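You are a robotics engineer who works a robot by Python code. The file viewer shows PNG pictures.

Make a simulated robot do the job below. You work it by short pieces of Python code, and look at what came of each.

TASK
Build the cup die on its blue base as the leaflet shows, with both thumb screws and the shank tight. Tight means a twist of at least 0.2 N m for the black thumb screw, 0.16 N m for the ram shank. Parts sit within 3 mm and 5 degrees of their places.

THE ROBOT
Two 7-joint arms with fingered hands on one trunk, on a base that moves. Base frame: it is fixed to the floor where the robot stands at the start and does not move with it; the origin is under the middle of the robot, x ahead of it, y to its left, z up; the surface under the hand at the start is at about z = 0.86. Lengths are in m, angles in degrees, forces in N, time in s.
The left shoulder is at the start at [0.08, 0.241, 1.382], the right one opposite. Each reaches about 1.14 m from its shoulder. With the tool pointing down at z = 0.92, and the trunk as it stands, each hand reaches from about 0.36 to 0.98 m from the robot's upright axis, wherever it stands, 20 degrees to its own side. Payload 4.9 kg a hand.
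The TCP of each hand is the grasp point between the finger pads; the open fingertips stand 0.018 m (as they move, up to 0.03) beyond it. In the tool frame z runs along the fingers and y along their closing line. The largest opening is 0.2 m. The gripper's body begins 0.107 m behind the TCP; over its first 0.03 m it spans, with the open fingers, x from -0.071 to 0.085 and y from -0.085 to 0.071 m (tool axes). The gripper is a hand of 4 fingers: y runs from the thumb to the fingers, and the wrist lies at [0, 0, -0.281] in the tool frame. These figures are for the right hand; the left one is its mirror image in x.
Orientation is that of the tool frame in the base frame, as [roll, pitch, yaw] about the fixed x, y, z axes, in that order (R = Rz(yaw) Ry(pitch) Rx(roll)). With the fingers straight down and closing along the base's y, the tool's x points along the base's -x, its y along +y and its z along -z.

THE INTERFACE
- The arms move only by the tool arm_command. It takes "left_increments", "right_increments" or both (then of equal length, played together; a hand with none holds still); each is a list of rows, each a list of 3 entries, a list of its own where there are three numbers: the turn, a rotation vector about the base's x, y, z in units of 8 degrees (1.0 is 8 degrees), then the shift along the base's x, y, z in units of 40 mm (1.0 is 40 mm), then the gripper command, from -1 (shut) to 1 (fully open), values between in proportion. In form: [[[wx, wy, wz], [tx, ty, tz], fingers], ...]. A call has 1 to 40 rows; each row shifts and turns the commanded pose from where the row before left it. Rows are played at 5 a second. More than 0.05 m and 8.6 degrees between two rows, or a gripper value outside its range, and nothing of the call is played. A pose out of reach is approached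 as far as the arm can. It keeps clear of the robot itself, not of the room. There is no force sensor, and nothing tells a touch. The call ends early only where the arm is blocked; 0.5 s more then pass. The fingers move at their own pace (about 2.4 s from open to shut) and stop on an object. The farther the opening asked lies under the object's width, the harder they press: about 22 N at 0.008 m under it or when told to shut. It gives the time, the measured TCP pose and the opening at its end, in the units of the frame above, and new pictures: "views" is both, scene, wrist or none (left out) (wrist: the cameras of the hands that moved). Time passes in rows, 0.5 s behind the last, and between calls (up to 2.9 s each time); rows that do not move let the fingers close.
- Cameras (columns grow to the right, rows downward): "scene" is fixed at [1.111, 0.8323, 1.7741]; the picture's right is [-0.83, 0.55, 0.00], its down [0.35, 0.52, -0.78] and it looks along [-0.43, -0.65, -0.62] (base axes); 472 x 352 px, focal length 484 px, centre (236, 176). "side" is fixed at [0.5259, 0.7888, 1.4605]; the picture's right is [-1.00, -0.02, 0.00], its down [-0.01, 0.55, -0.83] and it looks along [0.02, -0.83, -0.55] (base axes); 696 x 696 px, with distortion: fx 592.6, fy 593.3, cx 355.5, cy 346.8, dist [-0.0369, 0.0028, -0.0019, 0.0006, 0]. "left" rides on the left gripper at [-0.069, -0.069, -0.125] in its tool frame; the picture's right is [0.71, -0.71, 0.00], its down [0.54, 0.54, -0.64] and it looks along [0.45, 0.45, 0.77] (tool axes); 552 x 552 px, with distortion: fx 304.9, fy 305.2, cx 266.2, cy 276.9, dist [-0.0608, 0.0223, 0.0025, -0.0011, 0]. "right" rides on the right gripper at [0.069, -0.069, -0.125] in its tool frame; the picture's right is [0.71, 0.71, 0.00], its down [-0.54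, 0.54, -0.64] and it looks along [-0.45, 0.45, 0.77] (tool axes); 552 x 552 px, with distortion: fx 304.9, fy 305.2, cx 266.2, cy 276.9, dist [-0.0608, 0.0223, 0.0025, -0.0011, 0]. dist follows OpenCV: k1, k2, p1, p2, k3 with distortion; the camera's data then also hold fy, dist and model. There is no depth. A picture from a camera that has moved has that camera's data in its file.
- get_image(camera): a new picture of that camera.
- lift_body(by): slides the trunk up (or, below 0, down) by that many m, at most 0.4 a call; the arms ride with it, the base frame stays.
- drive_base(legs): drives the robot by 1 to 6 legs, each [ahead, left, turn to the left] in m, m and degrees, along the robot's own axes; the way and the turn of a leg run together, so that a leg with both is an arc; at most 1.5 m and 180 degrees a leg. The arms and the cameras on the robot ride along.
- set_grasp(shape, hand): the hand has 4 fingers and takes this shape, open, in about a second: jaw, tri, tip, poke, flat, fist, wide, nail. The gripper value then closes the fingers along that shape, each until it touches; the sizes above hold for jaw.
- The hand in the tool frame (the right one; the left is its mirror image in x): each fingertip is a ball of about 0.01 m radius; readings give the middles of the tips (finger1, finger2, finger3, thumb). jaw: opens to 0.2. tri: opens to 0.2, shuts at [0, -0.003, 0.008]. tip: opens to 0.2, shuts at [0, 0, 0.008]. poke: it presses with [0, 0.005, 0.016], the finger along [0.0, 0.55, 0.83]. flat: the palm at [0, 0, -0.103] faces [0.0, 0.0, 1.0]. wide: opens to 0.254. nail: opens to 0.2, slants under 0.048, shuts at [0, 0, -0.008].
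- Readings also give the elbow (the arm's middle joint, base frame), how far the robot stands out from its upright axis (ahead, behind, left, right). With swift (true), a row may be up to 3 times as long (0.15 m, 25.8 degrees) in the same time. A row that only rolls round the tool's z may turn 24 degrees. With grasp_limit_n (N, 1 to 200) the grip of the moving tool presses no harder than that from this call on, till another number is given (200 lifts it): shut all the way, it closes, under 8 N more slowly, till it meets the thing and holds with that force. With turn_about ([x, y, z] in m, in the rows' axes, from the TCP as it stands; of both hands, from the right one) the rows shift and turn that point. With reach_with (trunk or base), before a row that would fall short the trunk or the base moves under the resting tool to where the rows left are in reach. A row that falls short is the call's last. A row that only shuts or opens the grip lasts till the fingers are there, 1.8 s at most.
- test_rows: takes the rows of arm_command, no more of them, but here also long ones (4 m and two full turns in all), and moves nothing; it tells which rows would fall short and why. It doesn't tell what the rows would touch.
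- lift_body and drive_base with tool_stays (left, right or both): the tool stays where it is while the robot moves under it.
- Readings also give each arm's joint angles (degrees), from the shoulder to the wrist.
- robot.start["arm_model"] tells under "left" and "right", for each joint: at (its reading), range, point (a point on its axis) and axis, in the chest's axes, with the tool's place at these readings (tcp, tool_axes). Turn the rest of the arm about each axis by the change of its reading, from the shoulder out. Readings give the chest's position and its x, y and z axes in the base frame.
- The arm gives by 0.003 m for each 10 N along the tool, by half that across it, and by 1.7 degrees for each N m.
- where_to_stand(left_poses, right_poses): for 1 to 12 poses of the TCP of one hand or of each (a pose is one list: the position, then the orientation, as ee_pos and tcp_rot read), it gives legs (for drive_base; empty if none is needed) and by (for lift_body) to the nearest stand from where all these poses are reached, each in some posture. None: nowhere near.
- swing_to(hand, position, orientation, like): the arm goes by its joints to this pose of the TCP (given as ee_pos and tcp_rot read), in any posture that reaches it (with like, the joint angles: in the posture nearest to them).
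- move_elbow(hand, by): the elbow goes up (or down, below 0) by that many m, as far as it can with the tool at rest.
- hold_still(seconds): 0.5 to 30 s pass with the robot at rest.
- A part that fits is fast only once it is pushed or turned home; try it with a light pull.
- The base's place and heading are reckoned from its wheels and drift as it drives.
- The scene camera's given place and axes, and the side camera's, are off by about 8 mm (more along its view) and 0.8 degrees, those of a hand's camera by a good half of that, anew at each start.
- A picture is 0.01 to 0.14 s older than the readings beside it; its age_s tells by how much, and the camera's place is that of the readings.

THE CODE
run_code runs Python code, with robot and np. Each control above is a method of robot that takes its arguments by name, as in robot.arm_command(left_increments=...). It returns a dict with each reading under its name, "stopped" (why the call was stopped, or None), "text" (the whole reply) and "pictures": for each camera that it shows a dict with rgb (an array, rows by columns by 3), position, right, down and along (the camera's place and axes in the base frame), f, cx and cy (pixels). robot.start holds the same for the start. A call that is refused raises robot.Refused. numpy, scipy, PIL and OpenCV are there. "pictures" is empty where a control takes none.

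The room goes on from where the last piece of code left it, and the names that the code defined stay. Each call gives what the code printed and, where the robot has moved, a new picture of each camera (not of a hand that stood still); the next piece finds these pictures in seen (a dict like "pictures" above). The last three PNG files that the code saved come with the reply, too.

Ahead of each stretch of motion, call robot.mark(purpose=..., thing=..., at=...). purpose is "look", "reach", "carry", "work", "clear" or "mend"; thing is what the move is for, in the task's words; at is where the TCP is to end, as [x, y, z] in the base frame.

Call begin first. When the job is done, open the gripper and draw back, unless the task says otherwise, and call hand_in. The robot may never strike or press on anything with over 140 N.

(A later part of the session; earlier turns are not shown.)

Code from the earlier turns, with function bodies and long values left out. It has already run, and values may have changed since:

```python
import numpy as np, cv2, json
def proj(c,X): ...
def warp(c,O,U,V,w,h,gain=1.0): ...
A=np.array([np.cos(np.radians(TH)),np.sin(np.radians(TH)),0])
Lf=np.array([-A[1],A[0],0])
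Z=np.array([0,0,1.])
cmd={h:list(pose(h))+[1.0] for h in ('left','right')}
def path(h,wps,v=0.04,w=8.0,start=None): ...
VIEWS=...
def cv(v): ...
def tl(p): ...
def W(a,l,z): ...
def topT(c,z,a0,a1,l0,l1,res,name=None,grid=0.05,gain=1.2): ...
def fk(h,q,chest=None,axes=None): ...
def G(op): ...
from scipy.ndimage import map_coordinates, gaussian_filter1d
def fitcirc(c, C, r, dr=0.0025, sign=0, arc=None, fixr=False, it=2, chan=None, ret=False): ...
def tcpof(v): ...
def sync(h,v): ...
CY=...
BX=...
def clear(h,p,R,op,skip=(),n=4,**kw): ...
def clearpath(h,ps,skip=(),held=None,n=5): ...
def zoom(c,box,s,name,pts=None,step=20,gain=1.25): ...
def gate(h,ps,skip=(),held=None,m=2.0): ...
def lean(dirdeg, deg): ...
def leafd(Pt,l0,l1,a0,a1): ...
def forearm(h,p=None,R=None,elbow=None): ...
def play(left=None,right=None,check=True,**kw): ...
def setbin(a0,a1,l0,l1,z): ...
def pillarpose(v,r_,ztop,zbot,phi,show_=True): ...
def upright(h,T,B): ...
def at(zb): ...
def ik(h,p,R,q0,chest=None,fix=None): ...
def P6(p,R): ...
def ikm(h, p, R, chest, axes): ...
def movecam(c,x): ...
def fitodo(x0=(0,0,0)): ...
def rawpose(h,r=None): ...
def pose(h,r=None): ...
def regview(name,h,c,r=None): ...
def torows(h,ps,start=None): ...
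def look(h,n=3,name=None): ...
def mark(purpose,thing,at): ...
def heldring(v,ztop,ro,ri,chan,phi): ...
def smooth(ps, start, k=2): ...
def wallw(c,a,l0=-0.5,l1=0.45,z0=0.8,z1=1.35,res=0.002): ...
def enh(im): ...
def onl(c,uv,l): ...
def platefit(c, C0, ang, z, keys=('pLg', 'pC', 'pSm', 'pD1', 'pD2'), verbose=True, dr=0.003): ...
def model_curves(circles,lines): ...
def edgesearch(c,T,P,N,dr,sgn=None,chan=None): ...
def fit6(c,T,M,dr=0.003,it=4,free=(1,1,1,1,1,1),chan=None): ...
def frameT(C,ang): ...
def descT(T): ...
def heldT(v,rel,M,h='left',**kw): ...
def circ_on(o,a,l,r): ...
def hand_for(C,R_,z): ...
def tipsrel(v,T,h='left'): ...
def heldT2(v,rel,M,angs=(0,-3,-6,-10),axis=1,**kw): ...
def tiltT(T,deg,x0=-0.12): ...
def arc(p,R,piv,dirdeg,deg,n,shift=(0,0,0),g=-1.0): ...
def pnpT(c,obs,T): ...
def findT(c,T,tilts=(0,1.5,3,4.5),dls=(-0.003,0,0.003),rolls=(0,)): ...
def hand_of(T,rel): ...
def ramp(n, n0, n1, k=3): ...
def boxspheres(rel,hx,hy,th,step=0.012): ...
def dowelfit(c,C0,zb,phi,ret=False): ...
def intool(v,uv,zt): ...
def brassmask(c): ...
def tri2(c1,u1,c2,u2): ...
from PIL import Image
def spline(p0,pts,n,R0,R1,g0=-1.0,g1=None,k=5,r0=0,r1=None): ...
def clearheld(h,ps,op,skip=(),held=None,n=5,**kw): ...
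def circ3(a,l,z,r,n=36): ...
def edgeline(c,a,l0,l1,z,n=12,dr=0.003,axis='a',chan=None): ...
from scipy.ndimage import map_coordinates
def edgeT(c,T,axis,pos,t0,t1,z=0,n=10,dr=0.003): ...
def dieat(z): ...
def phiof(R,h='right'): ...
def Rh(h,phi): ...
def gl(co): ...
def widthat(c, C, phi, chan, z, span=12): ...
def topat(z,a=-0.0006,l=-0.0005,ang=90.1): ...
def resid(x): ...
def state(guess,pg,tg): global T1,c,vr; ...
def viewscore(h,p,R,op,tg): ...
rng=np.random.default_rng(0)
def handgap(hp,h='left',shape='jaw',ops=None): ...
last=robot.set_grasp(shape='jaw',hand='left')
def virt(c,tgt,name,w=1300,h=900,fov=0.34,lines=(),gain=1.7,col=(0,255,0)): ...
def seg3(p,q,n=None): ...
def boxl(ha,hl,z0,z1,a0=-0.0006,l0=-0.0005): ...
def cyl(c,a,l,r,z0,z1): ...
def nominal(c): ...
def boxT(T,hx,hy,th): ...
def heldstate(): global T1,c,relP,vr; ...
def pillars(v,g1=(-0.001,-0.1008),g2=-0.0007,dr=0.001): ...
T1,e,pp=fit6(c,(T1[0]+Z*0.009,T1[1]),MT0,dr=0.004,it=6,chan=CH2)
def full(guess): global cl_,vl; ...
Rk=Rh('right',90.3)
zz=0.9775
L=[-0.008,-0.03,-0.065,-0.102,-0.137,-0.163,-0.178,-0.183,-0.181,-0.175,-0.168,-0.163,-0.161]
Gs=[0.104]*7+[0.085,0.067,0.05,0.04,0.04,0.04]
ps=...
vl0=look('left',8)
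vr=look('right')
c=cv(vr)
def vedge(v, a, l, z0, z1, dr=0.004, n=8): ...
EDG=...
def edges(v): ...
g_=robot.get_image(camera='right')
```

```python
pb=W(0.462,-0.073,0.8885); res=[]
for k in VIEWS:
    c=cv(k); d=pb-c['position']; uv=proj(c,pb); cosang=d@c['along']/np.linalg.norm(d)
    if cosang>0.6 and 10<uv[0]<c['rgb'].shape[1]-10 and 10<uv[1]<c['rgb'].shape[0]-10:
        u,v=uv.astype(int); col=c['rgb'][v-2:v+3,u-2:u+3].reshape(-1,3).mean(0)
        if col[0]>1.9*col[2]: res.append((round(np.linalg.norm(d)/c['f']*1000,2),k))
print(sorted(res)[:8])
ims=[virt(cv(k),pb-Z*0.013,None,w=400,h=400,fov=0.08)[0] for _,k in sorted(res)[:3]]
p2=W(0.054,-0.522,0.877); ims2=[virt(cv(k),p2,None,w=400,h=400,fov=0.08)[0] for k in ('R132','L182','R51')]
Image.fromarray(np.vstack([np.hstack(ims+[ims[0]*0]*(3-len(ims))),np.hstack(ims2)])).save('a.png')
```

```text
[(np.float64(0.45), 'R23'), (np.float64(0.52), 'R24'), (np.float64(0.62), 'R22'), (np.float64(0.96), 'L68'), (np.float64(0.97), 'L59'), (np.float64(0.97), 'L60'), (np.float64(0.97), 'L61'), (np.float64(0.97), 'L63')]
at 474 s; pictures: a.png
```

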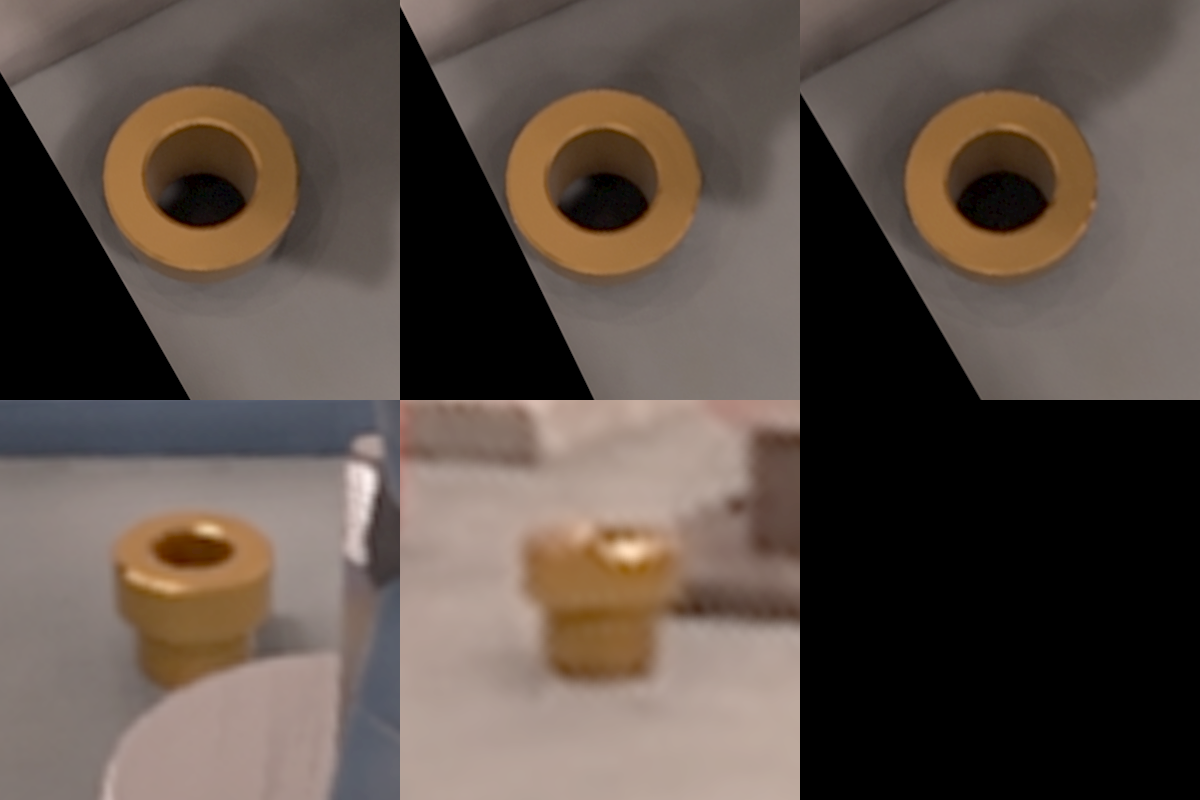

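```python
chest=np.array(last['chest position']); axes=np.array(last['chest axes']).T
out=[]
for lg in (4,7,10,13,16):
    for ld in (180,200,220,240):
        for phi in (-10,0,10,20,70,80,90,100):
            R=lean(ld,lg)@Rh('right',phi); p=W(0.462,-0.073,0.8835)-R[:,2]*0.008
            cl=clear('right',p,R,0.052,skip=('table','B1'),n=2)
            out.append((lg,cl[0][0],ld,phi,cl))
for lg in (4,7,10,13,16):
    for o_ in sorted([x for x in out if x[0]==lg],key=lambda x:-x[1])[:3]:
        R=lean(o_[2],lg)@Rh('right',o_[3]); p=W(0.462,-0.073,0.8835)-R[:,2]*0.008
        q,e,m=ikm('right',p,R,chest,axes); pts=fk('right',q)[2]
        print(o_,np.round(q),round(e,1),round(m),forearm('right',p,R,pts[3])[:2])
```

```text
(4, -5.4, 180, 0, [(-5.4, 'wall'), (28.2, 'or1')]) [  9.  64. -94.  34.  76. -63. -13.] 0.0 32 [(34.2, 'wall'), (47.1, 'leaf1')]
(4, -5.4, 180, 90, [(-5.4, 'wall'), (28.2, 'or1')]) [   9.   64.  -94.   34.   76.  -63. -103.] 0.0 32 [(34.2, 'wall'), (47.2, 'leaf1')]
(4, -5.7, 200, 0, [(-5.7, 'wall'), (26.9, 'or1')]) [  9.  64. -94.  34.  77. -63. -14.] 0.0 32 [(32.9, 'wall'), (47.6, 'leaf1')]
(7, -2.2, 180, 0, [(-2.2, 'wall'), (25.8, 'or1')]) [ 12.  64. -95.  41.  71. -62.  -7.] 0.0 39 [(40.0, 'leaf1'), (49.2, 'wall')]
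(7, -2.2, 180, 90, [(-2.2, 'wall'), (25.8, 'or1')]) [ 12.  64. -95.  41.  71. -62. -97.] 0.0 39 [(40.0, 'leaf1'), (49.2, 'wall')]
(7, -2.8, 200, 0, [(-2.8, 'wall'), (23.6, 'or1')]) [ 13.  63. -94.  41.  73. -61.  -9.] 0.0 39 [(41.2, 'leaf1'), (47.1, 'wall')]
(10, 1.1, 180, 0, [(1.1, 'wall'), (23.4, 'or1')]) [ 15.  63. -96.  47.  66. -61.  -3.] 0.0 45 [(32.1, 'leaf1'), (64.2, 'wall')]
(10, 1.1, 180, 90, [(1.1, 'wall'), (23.4, 'or1')]) [ 15.  63. -96.  47.  66. -61. -93.] 0.0 45 [(32.1, 'leaf1'), (64.2, 'wall')]
(10, 0.1, 200, 0, [(0.1, 'wall'), (20.0, 'or1')]) [ 17.  62. -94.  47.  68. -59.  -6.] 0.0 45 [(33.3, 'leaf1'), (61.2, 'wall')]
(13, 4.4, 180, 0, [(4.4, 'wall'), (20.9, 'or1')]) [ 18.  62. -96.  51.  61. -59.   1.] 0.0 49 [(23.6, 'leaf1'), (79.0, 'wall')]
(13, 4.4, 180, 90, [(4.4, 'wall'), (20.9, 'or1')]) [ 18.  62. -96.  51.  61. -59. -89.] 0.0 49 [(23.6, 'leaf1'), (79.0, 'wall')]
(13, 3.1, 200, 0, [(3.1, 'wall'), (16.4, 'or1')]) [ 20.  61. -93.  52.  63. -58.  -3.] 0.0 50 [(25.7, 'leaf1'), (75.1, 'wall')]
(16, 8.0, 180, 0, [(8.0, 'wall'), (18.5, 'or1')]) [ 20.  61. -97.  55.  56. -58.   5.] 0.0 50 [(13.9, 'leaf1'), (79.3, 'sA8')]
(16, 8.0, 180, 90, [(8.0, 'wall'), (18.5, 'or1')]) [ 20.  61. -97.  55.  56. -58. -85.] 0.0 50 [(13.9, 'leaf1'), (79.3, 'sA8')]
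(16, 6.1, 200, 0, [(6.1, 'wall'), (12.7, 'or1')]) [ 23.  60. -93.  56.  59. -56.  -1.] 0.0 54 [(16.0, 'leaf1'), (86.0, 'leaf2')]
at 474 s; pictures: none, as the robot has not moved
```

```python
Rb=lean(182,14)@Rh('right',90); pb0=W(0.462,-0.073,0.8835)-Rb[:,2]*0.008
ph=pb0+Z*0.036-A*0.004
p0,Rs,g0=cmd['right']
def armclear(h,ps,step=2):
    m=[]
    for p,R,g in ps[::step]+[ps[-1]]:
        q,e,mm=ikm(h,p,R,chest,axes); m.append((forearm(h,p,R,fk(h,q)[2][3])[0],round(mm)))
    return min(m),min(x[1] for x in m)
best=[]
for i in range(150):
    w1=W(rng.uniform(0.1,0.2),rng.uniform(-0.2,-0.15),rng.uniform(1.05,1.12)); w2=W(rng.uniform(0.3,0.36),rng.uniform(-0.17,-0.12),rng.uniform(1.08,1.17)); w3=W(rng.uniform(0.41,0.44),rng.uniform(-0.11,-0.07),rng.uniform(1.0,1.09))
    pts=[W(0.012,-0.176,0.992),w1,w2,w3,ph+Z*0.03-A*0.006,ph]
    ps=spline(p0,pts,26,Rs,Rb,g0,G(0.05),k=4,r0=2,r1=14)
    cl=clearpath('right',ps[:-3],skip=('topp','pR'),n=3); Ln_=sum(np.linalg.norm(ps[j+1][0]-ps[j][0]) for j in range(len(ps)-1))
    lf=min([x[0] for x in cl if x[1]!='wall']+[30])
    if lf>=20 and cl[0][0]>10: best.append((Ln_,ps,cl,[np.round(tl(w),3) for w in (w1,w2,w3)]))
best.sort(key=lambda x:x[0]); print(len(best))
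for b in best[:3]: print(round(b[0],3),b[2:],armclear('right',b[1]))
if best:
    ps=best[0][1]; print(clearpath('right',ps))
    print(robot.test_rows(right_increments=torows('right',ps+path('right',[dict(p=pb0)],start=ps[-1])))['text'][:200])
```

```text
0
at 474 s; pictures: none, as the robot has not moved
```

```python
from scipy.optimize import minimize
def mk(x):
    pts=[W(0.012,-0.176,0.992),W(*x[0:3]),W(*x[3:6]),W(*x[6:9]),ph+Z*0.035-A*0.008,ph]
    return spline(p0,pts,28,Rs,Rb,g0,G(0.05),k=4,r0=2,r1=14)
def cost(x,pr=False):
    ps=mk(x); cl=clearpath('right',ps[:-3],skip=('topp','pR'),n=4); Ln_=sum(np.linalg.norm(ps[j+1][0]-ps[j][0]) for j in range(len(ps)-1))
    if pr: print(cl,Ln_)
    return Ln_+0.02*sum(max(0,(12 if k=='wall' else 25)-v) for v,k in cl)
x=np.array([0.14,-0.18,1.12, 0.33,-0.14,1.19, 0.425,-0.085,1.08]); cb=cost(x,True)
for it in range(500):
    y=x+rng.normal(0,0.012,9)*(rng.random(9)<0.5); cy=cost(y)
    if cy<cb: x,cb=y,cy
print(np.round(x,3)); cost(x,True); ps=mk(x); print(armclear('right',ps)); print(clearpath('right',ps))
print(max(np.linalg.norm(ps[j+1][0]-ps[j][0]) for j in range(len(ps)-1)))
print(robot.test_rows(right_increments=torows('right',ps+path('right',[dict(p=pb0)],start=ps[-1])))['text'][:200])
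```

```text
[(16.4, 'leaf1'), (18.2, 'wall'), (24.2, 'leaf2'), (32.6, 'strip')] 0.7345113016319496
[ 0.12  -0.161  1.054  0.319 -0.114  1.186  0.43  -0.072  1.099]
[(18.1, 'wall'), (24.9, 'leaf2'), (25.9, 'leaf1'), (32.6, 'strip')] 0.7234912307500282
(((50.4, 'leaf1'), 49), 13)
[(-1.1, 'topp'), (10.0, 'wall'), (18.4, 'B1'), (20.1, 'pR'), (24.9, 'leaf2')]
0.030443331648561774
every row is in reach
right fingertips at the last pose, as now bent (base frame): [[0.825, -0.233, 0.892], [0.832, -0.219, 0.892], [0.845, -0.226, 0.897], [0.841, -0.243, 0.895]]
at 474 s; pictures: scene, side
```

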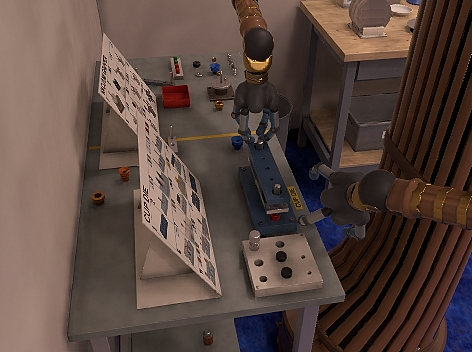

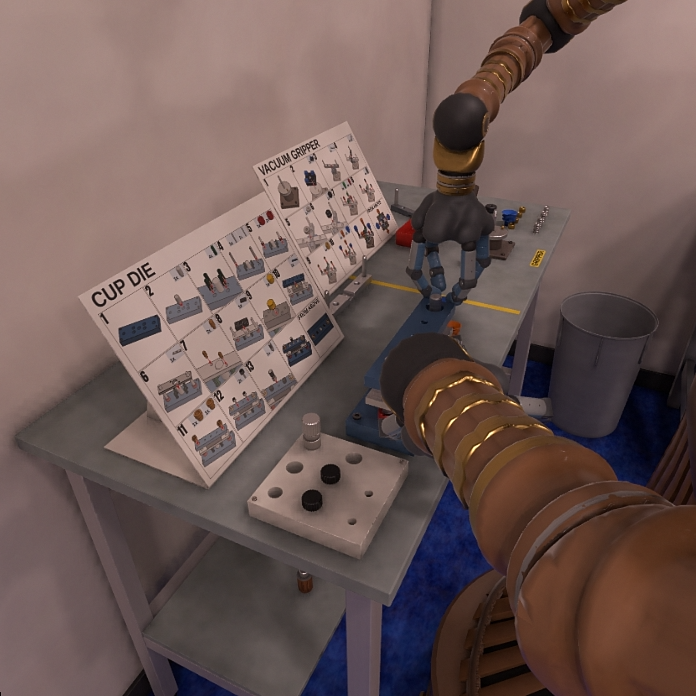

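```python
mark('reach','large brass bush',pb0)
r=play(right=ps)
vr=look('right'); c=cv(vr); print(last['right_fingertips']); print(forearm('right'))
BR=[1,0,-1]
C,r_,e,pp=fitcirc(c,W(0.462,-0.073,0.8885),0.018,0.004,it=4,ret=True,chan=BR,sign=-1,arc=(0,180)); print(np.round(tl(C),4),r_,e)
C2,r2,e2,pp2=fitcirc(c,C,0.0108,0.002,it=4,ret=True,sign=1); print(np.round(tl(C2),4),r2,e2)
zoom(c,(120,100,420,400),3.5,'a.png',list(pp)+list(pp2)+list(proj(c,np.array(seg3((0.521,-0.25,0.8613),(0.521,0.2,0.8613))))),gain=1.6)
```

```text
t 479.8 stopped None
right pos [ 0.8319 -0.229   0.9288] err mm [ 0.3 -0.7  1.5] rot err [0.2 0.3 0.1] open 0.0496 q [22.2, 68.0, -102.8, 61.9, 63.9, -59.7, -82.2]
R184 err mm [ 0.6 -0.4  0.5] rot [0.1  0.24 0.03]
[[0.0336, -0.0001, 0.0083], [-0.0006, 0.0347, 0.0078], [-0.0344, 0.0004, 0.0073], [0.0007, -0.0337, 0.0077]]
[(54.5, 'leaf1'), (85.8, 'wall'), (113.6, 'sA8')]
[ 0.4626 -0.0733  0.8885] 0.018047335271715006 9.175459698532173e-05
[ 0.4625 -0.0731  0.8885] 0.010223756067096372 8.26012619213874e-05
at 480 s; pictures: scene, right, side, a.png
```

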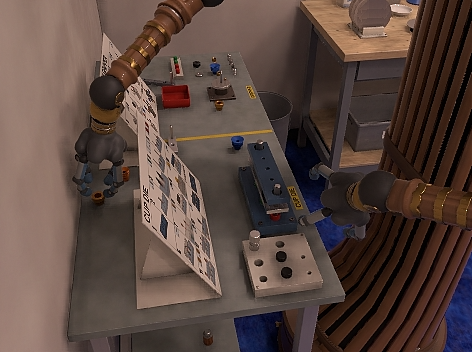

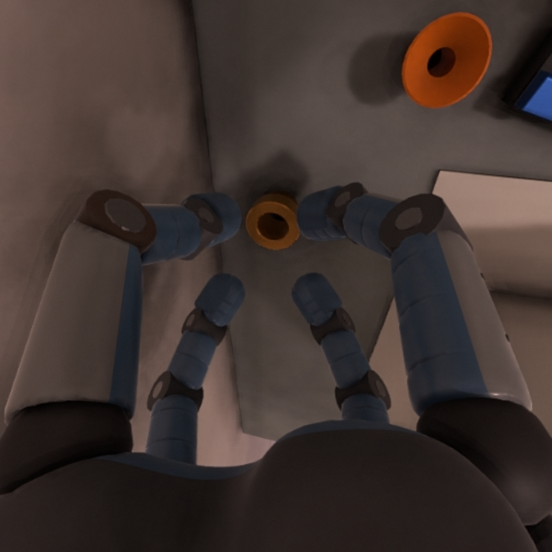

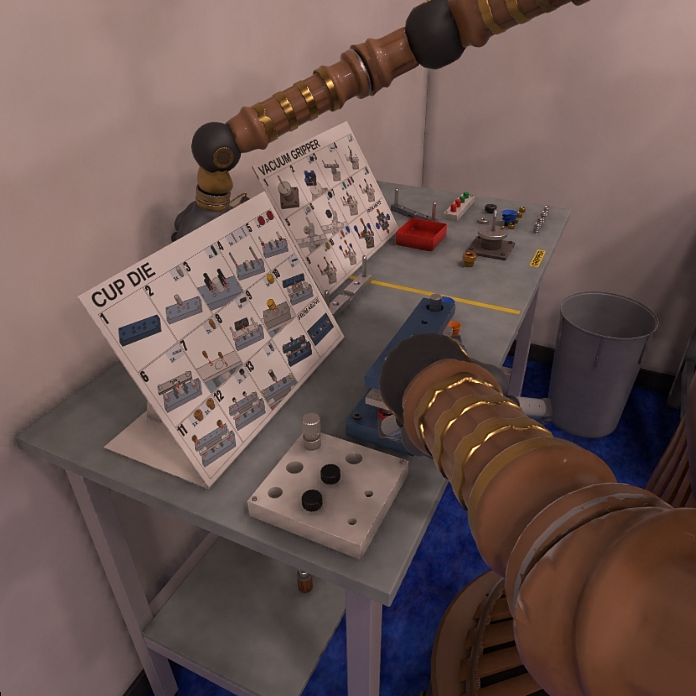

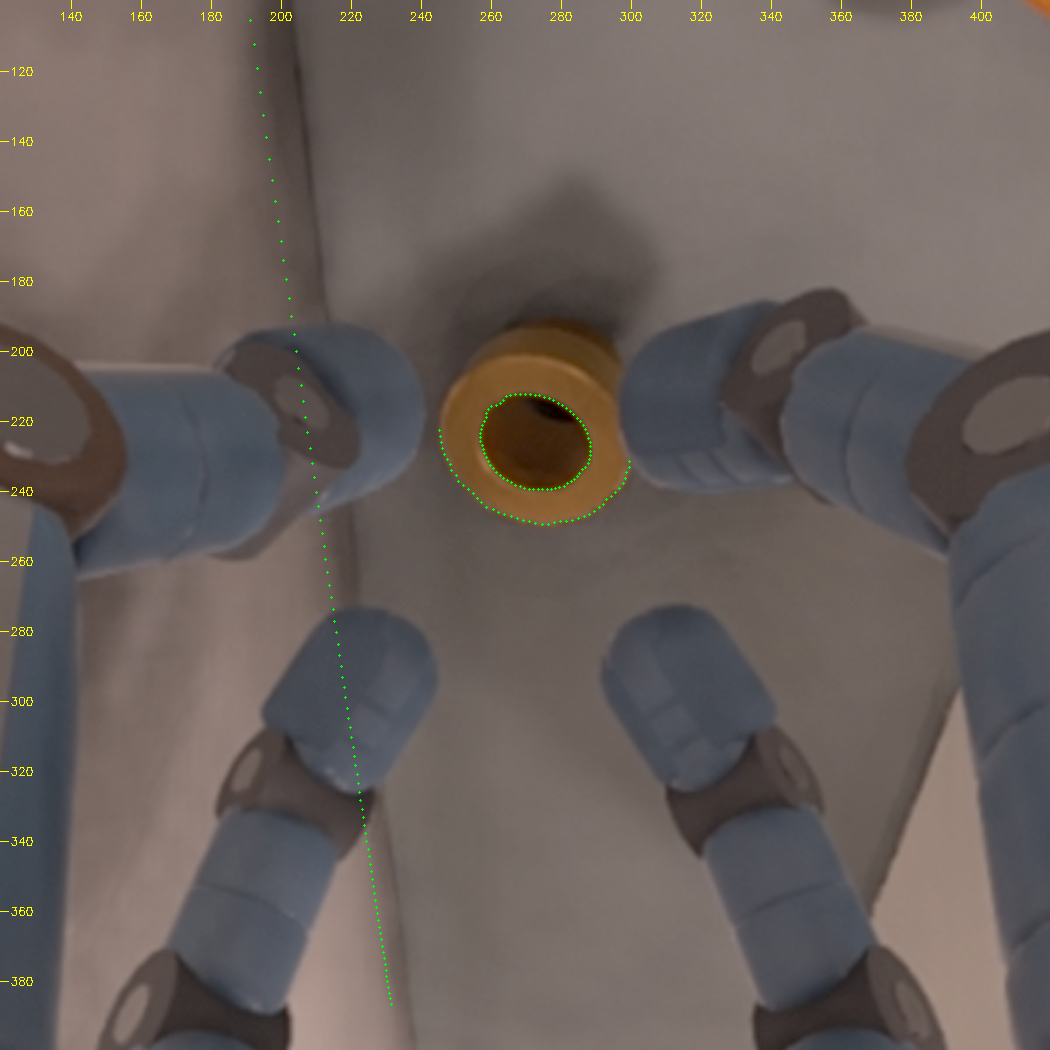

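```python
sync('right',vr)
p=W(0.4622,-0.0732,0.8818)-Rb[:,2]*0.008
ps=path('right',[dict(p=p+Z*0.018,R=Rb,n=2),dict(p=p,n=4)])
gate('right',ps,skip=('table','B1'))
ps+=[(p,Rb,-1.0)]*2
r=play(right=ps,grasp_limit_n=12)
vr=look('right'); c=cv(vr); print(last['right_fingertips']); print(forearm('right'))
zoom(c,(190,180,350,340),5,'a.png',list(proj(c,np.array(circ3(0.4626,-0.0733,0.8885,0.018)+circ3(0.4626,-0.0733,0.8885,0.0103)))),gain=1.6)
```

```text
clear [(5.8, 'wall'), (18.8, 'or1'), (33.1, 'leaf1'), (34.7, 'leaf2'), (35.8, 'sA1')]
t 483.3 stopped None
right pos [ 0.8339 -0.2295  0.8893] err mm [-1.5  0.6 -0.3] rot err [-0.2  0.   0.1] open 0.0319 q [19.6, 64.9, -102.4, 55.6, 62.9, -56.4, -84.4]
R185 err mm [-1.9 -0.1 -0.6] rot [-0.19 -0.1   0.07]
[[0.0249, -0.0004, 0.0082], [0.0015, 0.025, 0.0071], [-0.0254, 0.0009, 0.0083], [0.0006, -0.0242, 0.0079]]
[(20.2, 'leaf1'), (85.4, 'wall'), (86.1, 'sA8')]
at 483 s; pictures: scene, right, side, a.png
```

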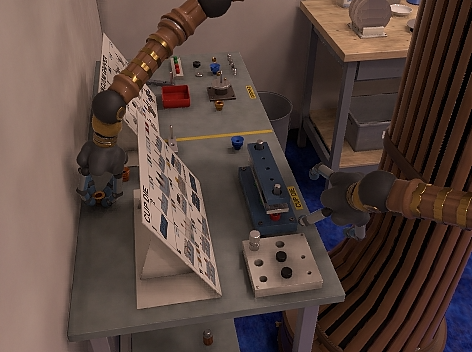

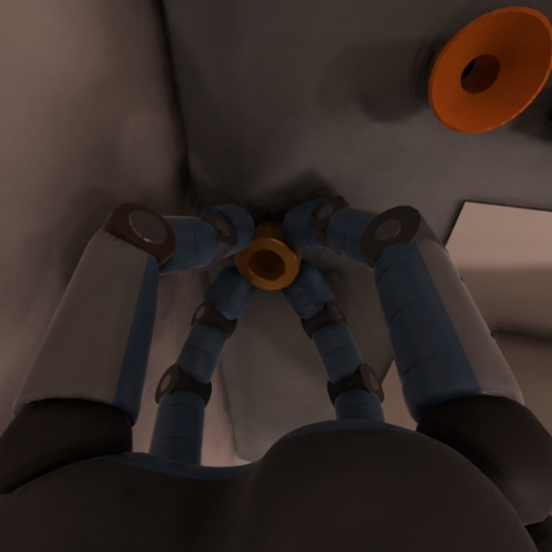

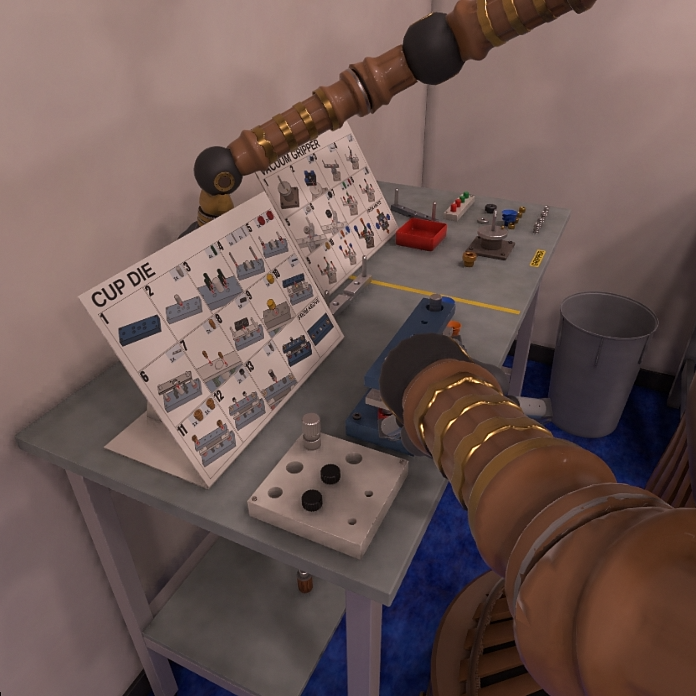

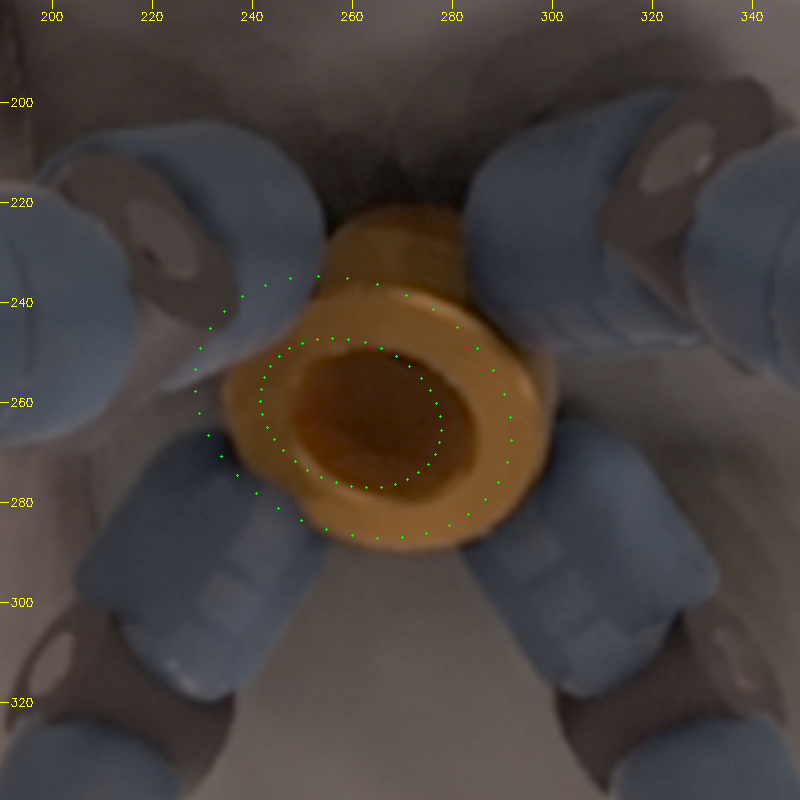

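```python
CY.pop('B1',None)
def bushmodel(rf,rb,phi):
    P=[];N=[];S=[]
    for t in np.radians(np.arange(0,360,8)):
        u=np.array([np.cos(t),np.sin(t),0]); P.append(u*rb); N.append(u)
        d=(np.degrees(t)+180)%360-180
        if abs(d)<24 or 70<abs(d)<108 or abs(d)>152: P.append(u*rf); N.append(u)
    return np.array(P),np.array(N),None
MB1=bushmodel(0.018,0.0105,0)
pt,Rt=tcpof(vr)
TB,e,pp=fit6(c,frameT(W(0.4595,-0.0725,0.8885),90),MB1,dr=0.002,it=4,free=(1,1,1,1,1,0),chan=[1,0,-0.7]); print(descT(TB),e)
zoom(c,(215,205,325,315),7,'a.png',list(pp),gain=1.7)
TB0,e,pp=fit6(c,frameT(W(0.4595,-0.0725,0.8885),90),MB1,dr=0.002,it=4,free=(1,1,0,0,0,0),chan=[1,0,-0.7]); print(descT(TB0),e)
relB=(Rt.T@(TB0[0]-pt),Rt.T@TB0[1]); print(relB[0])
p0,Rs,_=cmd['right']
pe,Re=hand_of(frameT(W(-0.0005,-0.1006,1.037),0),relB); print(np.round(tl(pe),4),phiof(Re))
heldB=np.array([[*(relB[0]+relB[1]@np.array([0,0,-z])),r] for z,r in ((0.006,0.019),(0.018,0.015))])
def mk(x):
    pts=[p0+Z*0.035-A*0.003,W(*x[0:3]),W(*x[3:6]),W(*x[6:9]),pe+Z*0.018+A*0.018,pe]
    return spline(p0,pts,28,Rs,Re,k=4,r0=11,r1=26)
def cost(x,pr=False):
    ps=mk(x); cl=clearheld('right',ps[3:],0.032,skip=('pR',),held=heldB,n=4); Ln_=sum(np.linalg.norm(ps[j+1][0]-ps[j][0]) for j in range(len(ps)-1))
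    if pr: print(cl,Ln_)
    return Ln_+0.02*sum(max(0,(12 if k=='wall' else 25)-v) for v,k in cl if k not in('table','or1'))
x=np.array([0.43,-0.072,1.099,0.319,-0.114,1.186,0.12,-0.13,1.12]); cb=cost(x,True)
for it in range(300):
    y=x+rng.normal(0,0.01,9)*(rng.random(9)<0.5); cy=cost(y)
    if cy<cb: x,cb=y,cy
print(np.round(x,3)); cost(x,True); ps=mk(x); print(armclear('right',ps)); print(clearheld('right',ps,0.032,held=heldB))
_c=cmd['right']; print(handgap(ps,h='right'))
print(robot.test_rows(right_increments=torows('right',ps+path('right',[dict(d=-Z*0.045)],start=ps[-1])))['text'][:200])
```

```text
centre [ 0.4587 -0.0729  0.8892] ang 90.00  slope along 0.05 across -1.35 0.21378988403442972
centre [ 0.4588 -0.0724  0.8885] ang 90.00  slope along 0.00 across 0.00 0.22013961711932828
[-0.0009  0.0004  0.0006]
[-0.0014 -0.1002  1.0375] 0.12738710465187397
[(12.6, 'wall'), (24.0, 'leaf1'), (25.5, 'topp'), (26.1, 'table')] 0.7269458702143895
[ 0.442 -0.065  1.058  0.323 -0.076  1.186  0.129 -0.089  1.101]
[(12.5, 'wall'), (25.0, 'leaf1'), (25.4, 'table'), (25.5, 'topp')] 0.7102640751881553
(((23.9, 'leaf1'), 51), 15)
[(-1.4, 'table'), (6.0, 'pR'), (10.7, 'wall'), (25.0, 'leaf1'), (25.2, 'or1')]
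138.4
every row is in reach
right fingertips at the last pose, as now bent (base frame): [[0.395, -0.04, 0.981], [0.427, -0.054, 0.982], [0.413, -0.086, 0.99], [0.381, -0.071, 0.99]]
at 483 s; pictures: scene, side, a.png
```

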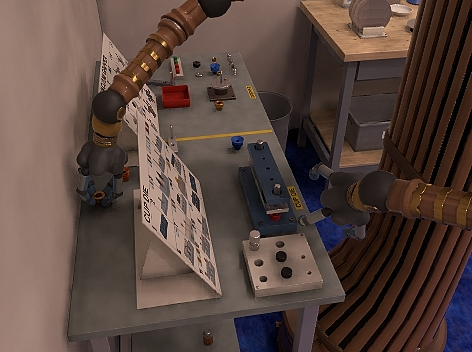

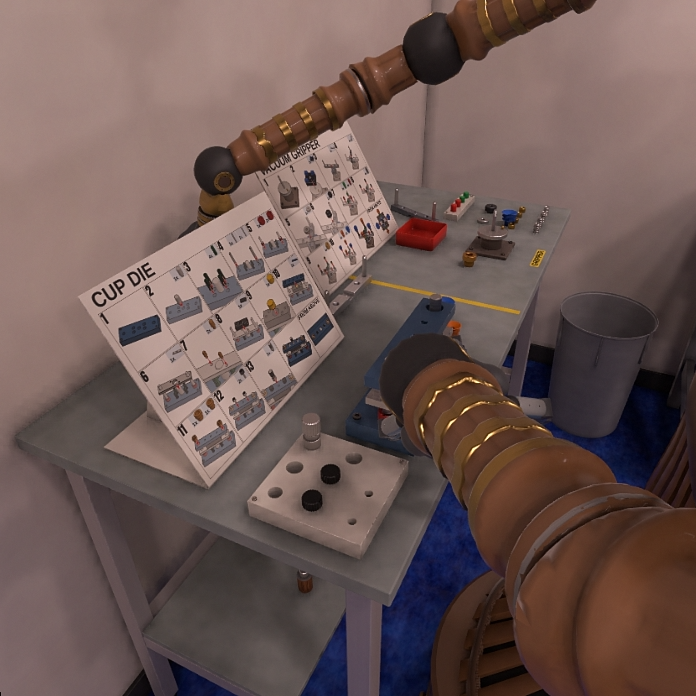

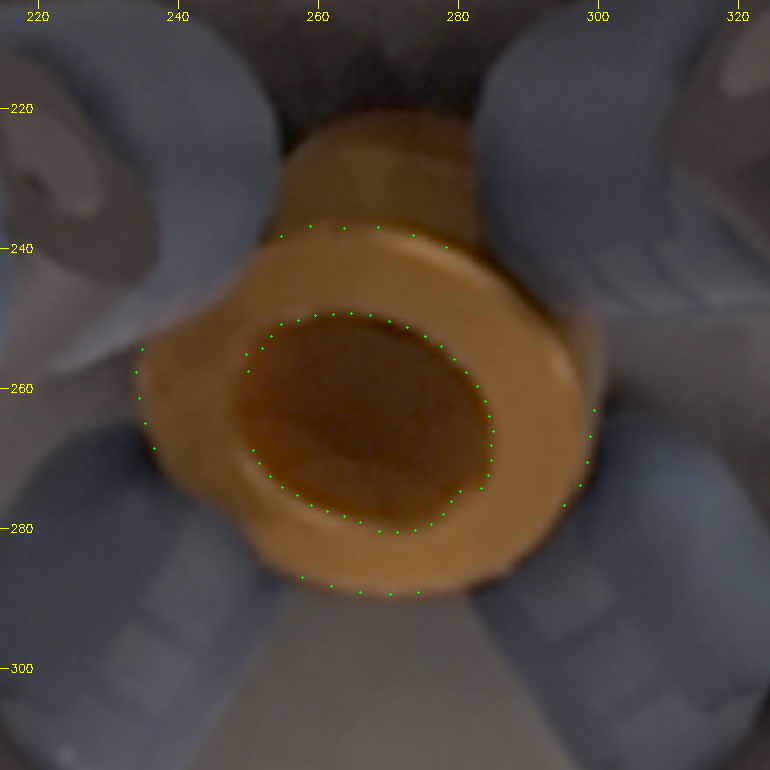

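```python
mark('carry','large brass bush',pe-Z*0.04)
r=play(right=ps)
vr=look('right'); c=cv(vr)
TB,rel2,pp=heldT(vr,relB,MB1,h='right',dr=0.002,it=4,free=(1,1,1,1,1,0),chan=[1,0,-0.7])
zoom(c,(170,100,370,340),4.5,'a.png',list(pp)+list(proj(c,np.array(circ3(-0.0005,-0.1006,0.998,0.0082,24)))),gain=1.7)
vl=look('left',8); cl_=cv(vl)
virt(cl_,W(0,-0.1,1.0),'b.png',w=900,h=900,fov=0.14,lines=cyl(cl_,*tl(TB[0])[:2],0.018,TB[0][2]-0.013,TB[0][2])+cyl(cl_,*tl(TB[0])[:2],0.013,TB[0][2]-0.0272,TB[0][2]-0.013)+cyl(cl_,-0.0005,-0.1006,0.01,0.98,0.998))
```

```text
t 489.2 stopped None
right pos [ 0.4031 -0.0603  1.0385] err mm [-0.9  2.8  1. ] rot err [-0.3  0.  -0. ] open 0.0323 q [36.1, 71.2, -117.0, 132.5, 61.2, -98.4, 60.5]
R186 err mm [-2.1  1.7  0.7] rot [-0.36 -0.04  0.01]
centre [-0.001  -0.0972  1.0369] ang -0.15  slope along -2.16 across -8.31 fit 0.26 in tool [-0.7  2.9  0.9] moved [0.1 2.4 0.3] [-8.01  2.36  0.01]
L187 err mm [-0.2 -0.1  0. ] rot [-0.23  0.09  0.12]
at 489 s; pictures: scene, right, side, a.png, b.png
```

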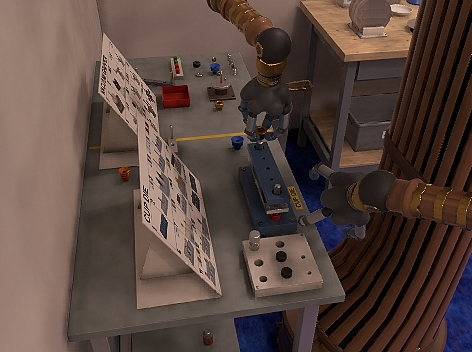

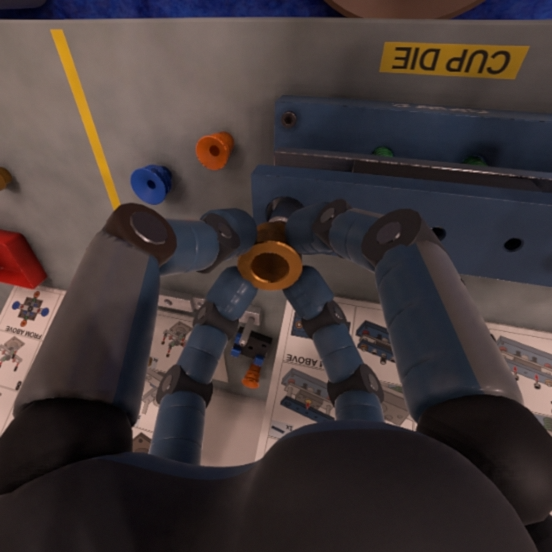

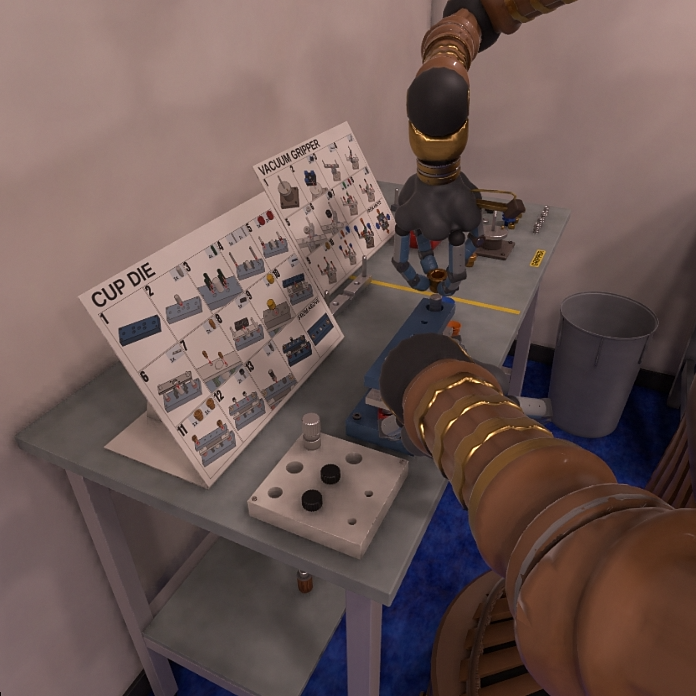

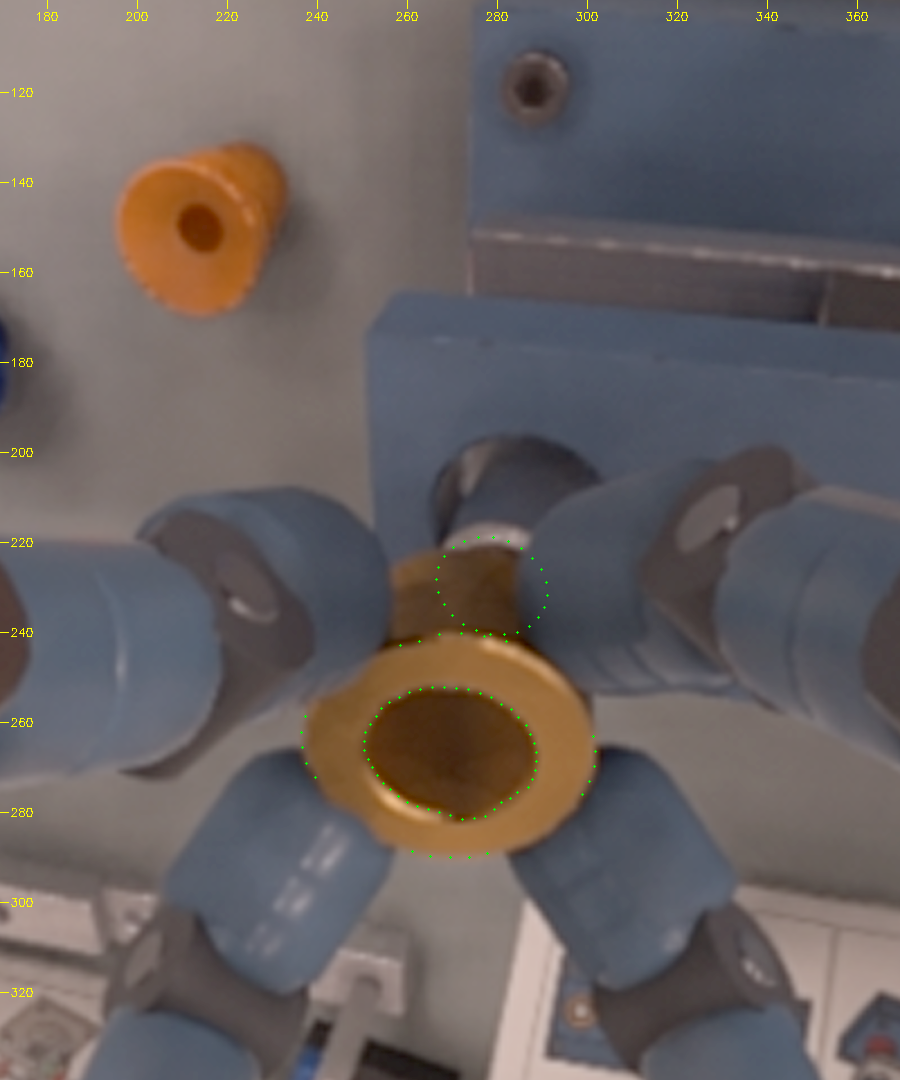

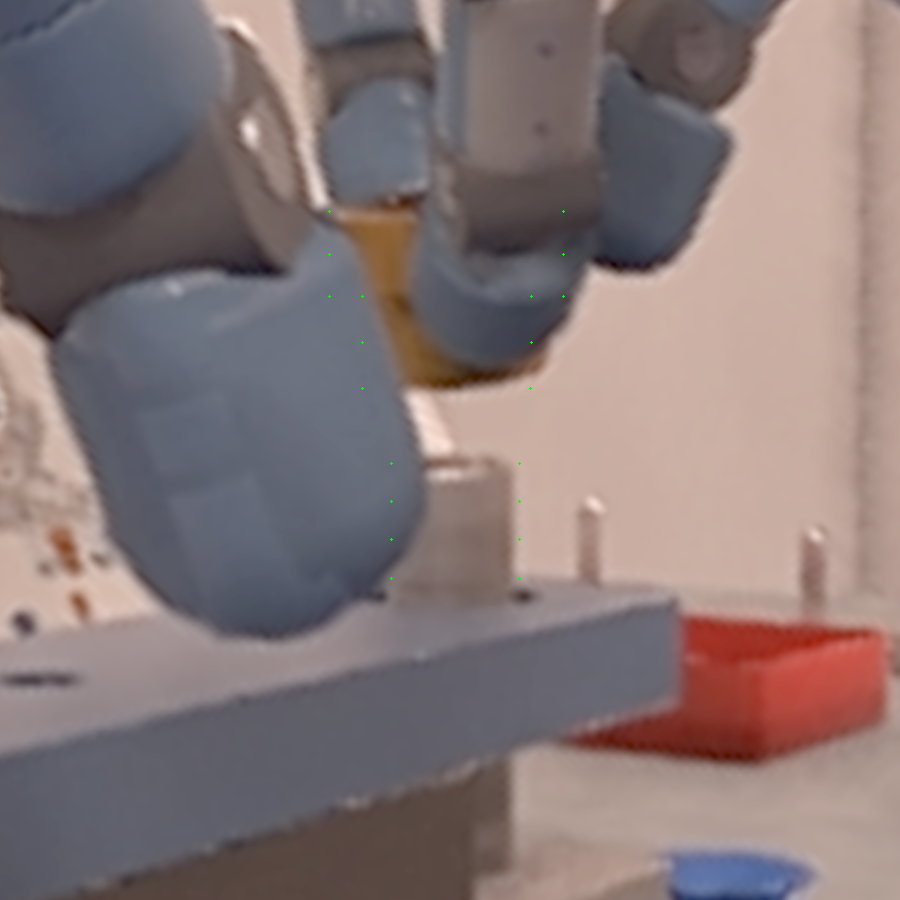

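```python
def bushmodel2(rf,rb,zf,zb,rbody,span=(150,205)):
    P,N,_=bushmodel(rf,rb,0); P=list(P);N=list(N)
    for t in np.radians(np.arange(span[0],span[1],6)):
        u=np.array([np.cos(t),np.sin(t),0]); P.append(u*rbody+[0,0,zb]); N.append(u)
    return np.array(P),np.array(N),None
c5=cv('R185'); BC=[1,0,-0.7]
for zb,rbody in ((-0.0272,0.012),(-0.026,0.013),(-0.0272,0.013)):
    M=bushmodel2(0.018,0.0105,-0.013,zb,rbody); uv,sg,w,off=edgesearch(c5,TB0,M[0][-10:],M[1][-10:],0.002,None,BC); print(zb,rbody,np.round(off*1000,1))
MB1=bushmodel2(0.018,0.0105,-0.013,-0.0262,0.013)
TB,rel2,pp=heldT(vr,rel2,MB1,h='right',dr=0.0015,it=4,free=(1,1,1,1,1,0),chan=BC)
zoom(c,(215,195,325,305),7,'a.png',list(pp),gain=1.7)
for nm,args in (('plate right end',(-0.127,-0.026,0.0,0.9785)),('die right end',(-0.059,-0.0286,-0.0286,0.95)),('strip right end',(-0.1205,-0.028,-0.008,0.9345)),('base right end',(-0.1305,-0.05,-0.03,0.8915))):
    o_,u=edgeline(c,args[0],args[1],args[2],args[3],n=5,dr=0.004,axis='l'); print(nm,np.round(o_*1000,1))
print('die end',[round(edgeline(c,-0.059,-0.0286,-0.0286,z,n=1,dr=0.004,axis='l')[0][0]*1000,1) for z in (0.937,0.941,0.945,0.949)])
im=warp(c,W(-0.0286,0.11,0.985),-Lf*0.0002,-Z*0.0002,1250,350,1.9); Image.fromarray(im).save('b.png')
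```

```text
-0.0272 0.012 [-0.7 -1.7 -1.4  0.3  0.   0.1  0.5  0.4  0.4  1.1]
-0.026 0.013 [-1.   0.9 -1.6  0.  -0.1  0.   0.1  0.1 -0.1  0.5]
-0.0272 0.013 [ 0.6  0.9 -0.9 -0.7 -1.  -0.9 -0.5 -0.6 -0.6  0.1]
centre [-0.0022 -0.0969  1.0385] ang -0.29  slope along -3.15 across -7.45 fit 0.26 in tool [ 0.1  2.  -0.7] moved [ 0.9 -0.9 -1.6] [0.87 1.   0.  ]
plate right end [-124.7 -124.9 -124.6 -124.6 -124.1]
die right end [-60.2 -60.2 -60.2 -60.2 -60.2]
strip right end [-119.7 -118.4 -118.4 -122.4 -118.1]
base right end [-129.  -127.3 -128.6 -128.5 -128.4]
die end [np.float64(-58.2), np.float64(-59.8), np.float64(-59.9), np.float64(-60.1)]
at 489 s; pictures: a.png, b.png
```

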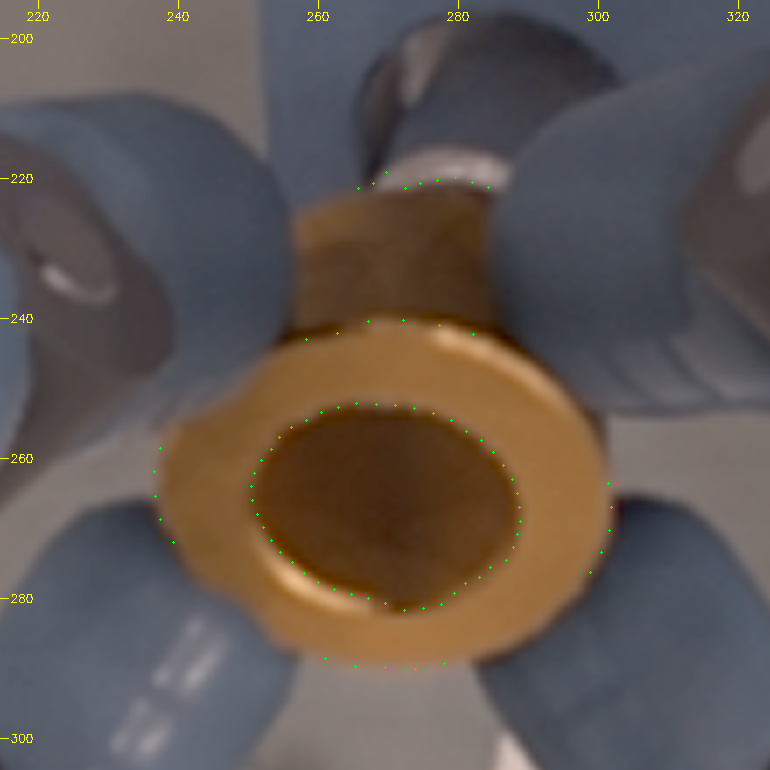

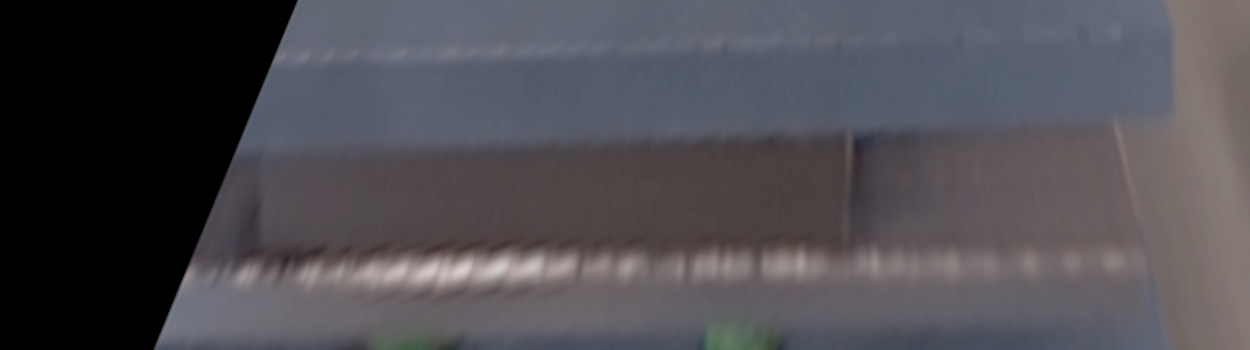

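```python
Ch,rh,eh,pph=fitcirc(c,W(0.0,-0.1,0.9788),0.0148,0.002,arc=(140,275),it=4,ret=True,sign=1,fixr=True); print('hole',np.round(tl(Ch)*1000,1),eh)
Cp,rp,ep,ppp=fitcirc(c,W(-0.001,-0.099,0.9962),0.010,0.0012,arc=(150,235),it=4,ret=True,fixr=True,sign=-1); print('pillar shoulder',np.round(tl(Cp)*1000,1),ep)
print('pillar side',[round(edgeline(c,-0.1085,-0.001,-0.001,z,n=1,dr=0.003,axis='l')[0][0]*1000,1) for z in (0.98,0.984,0.988,0.992)])
for x0,r0_ in ((-0.047,0.0053),(0,0.0058),(0.047,0.0053)):
    C_,r_,e_=fitcirc(c,W(-0.001,x0,0.9785),r0_,0.002,sign=1,it=4); print(x0,np.round(tl(C_)*1000,1),round(r_*1000,1),round(e_*1000,2))
zoom(c,(245,185,315,235),14,'a.png',list(pph)+list(ppp),gain=1.9)
topT(c,0.9785,-0.06,0.05,-0.15,0.11,0.0002,'b.png',gain=1.8)
```

```text
hole [  -0.8 -100.2  978.8] 9.62925248788245e-05
pillar shoulder [   0.2 -100.2  996.2] 6.238608121121082e-05
pillar side [np.float64(-110.2), np.float64(-109.6), np.float64(-109.8), np.float64(-108.3)]
-0.047 [ -1.  -46.1 978.5] 5.3 0.09
0 [ -1.5  -0.8 978.5] 5.8 0.07
0.047 [ -2.4  45.8 978.5] 5.3 0.08
at 489 s; pictures: a.png, b.png
```

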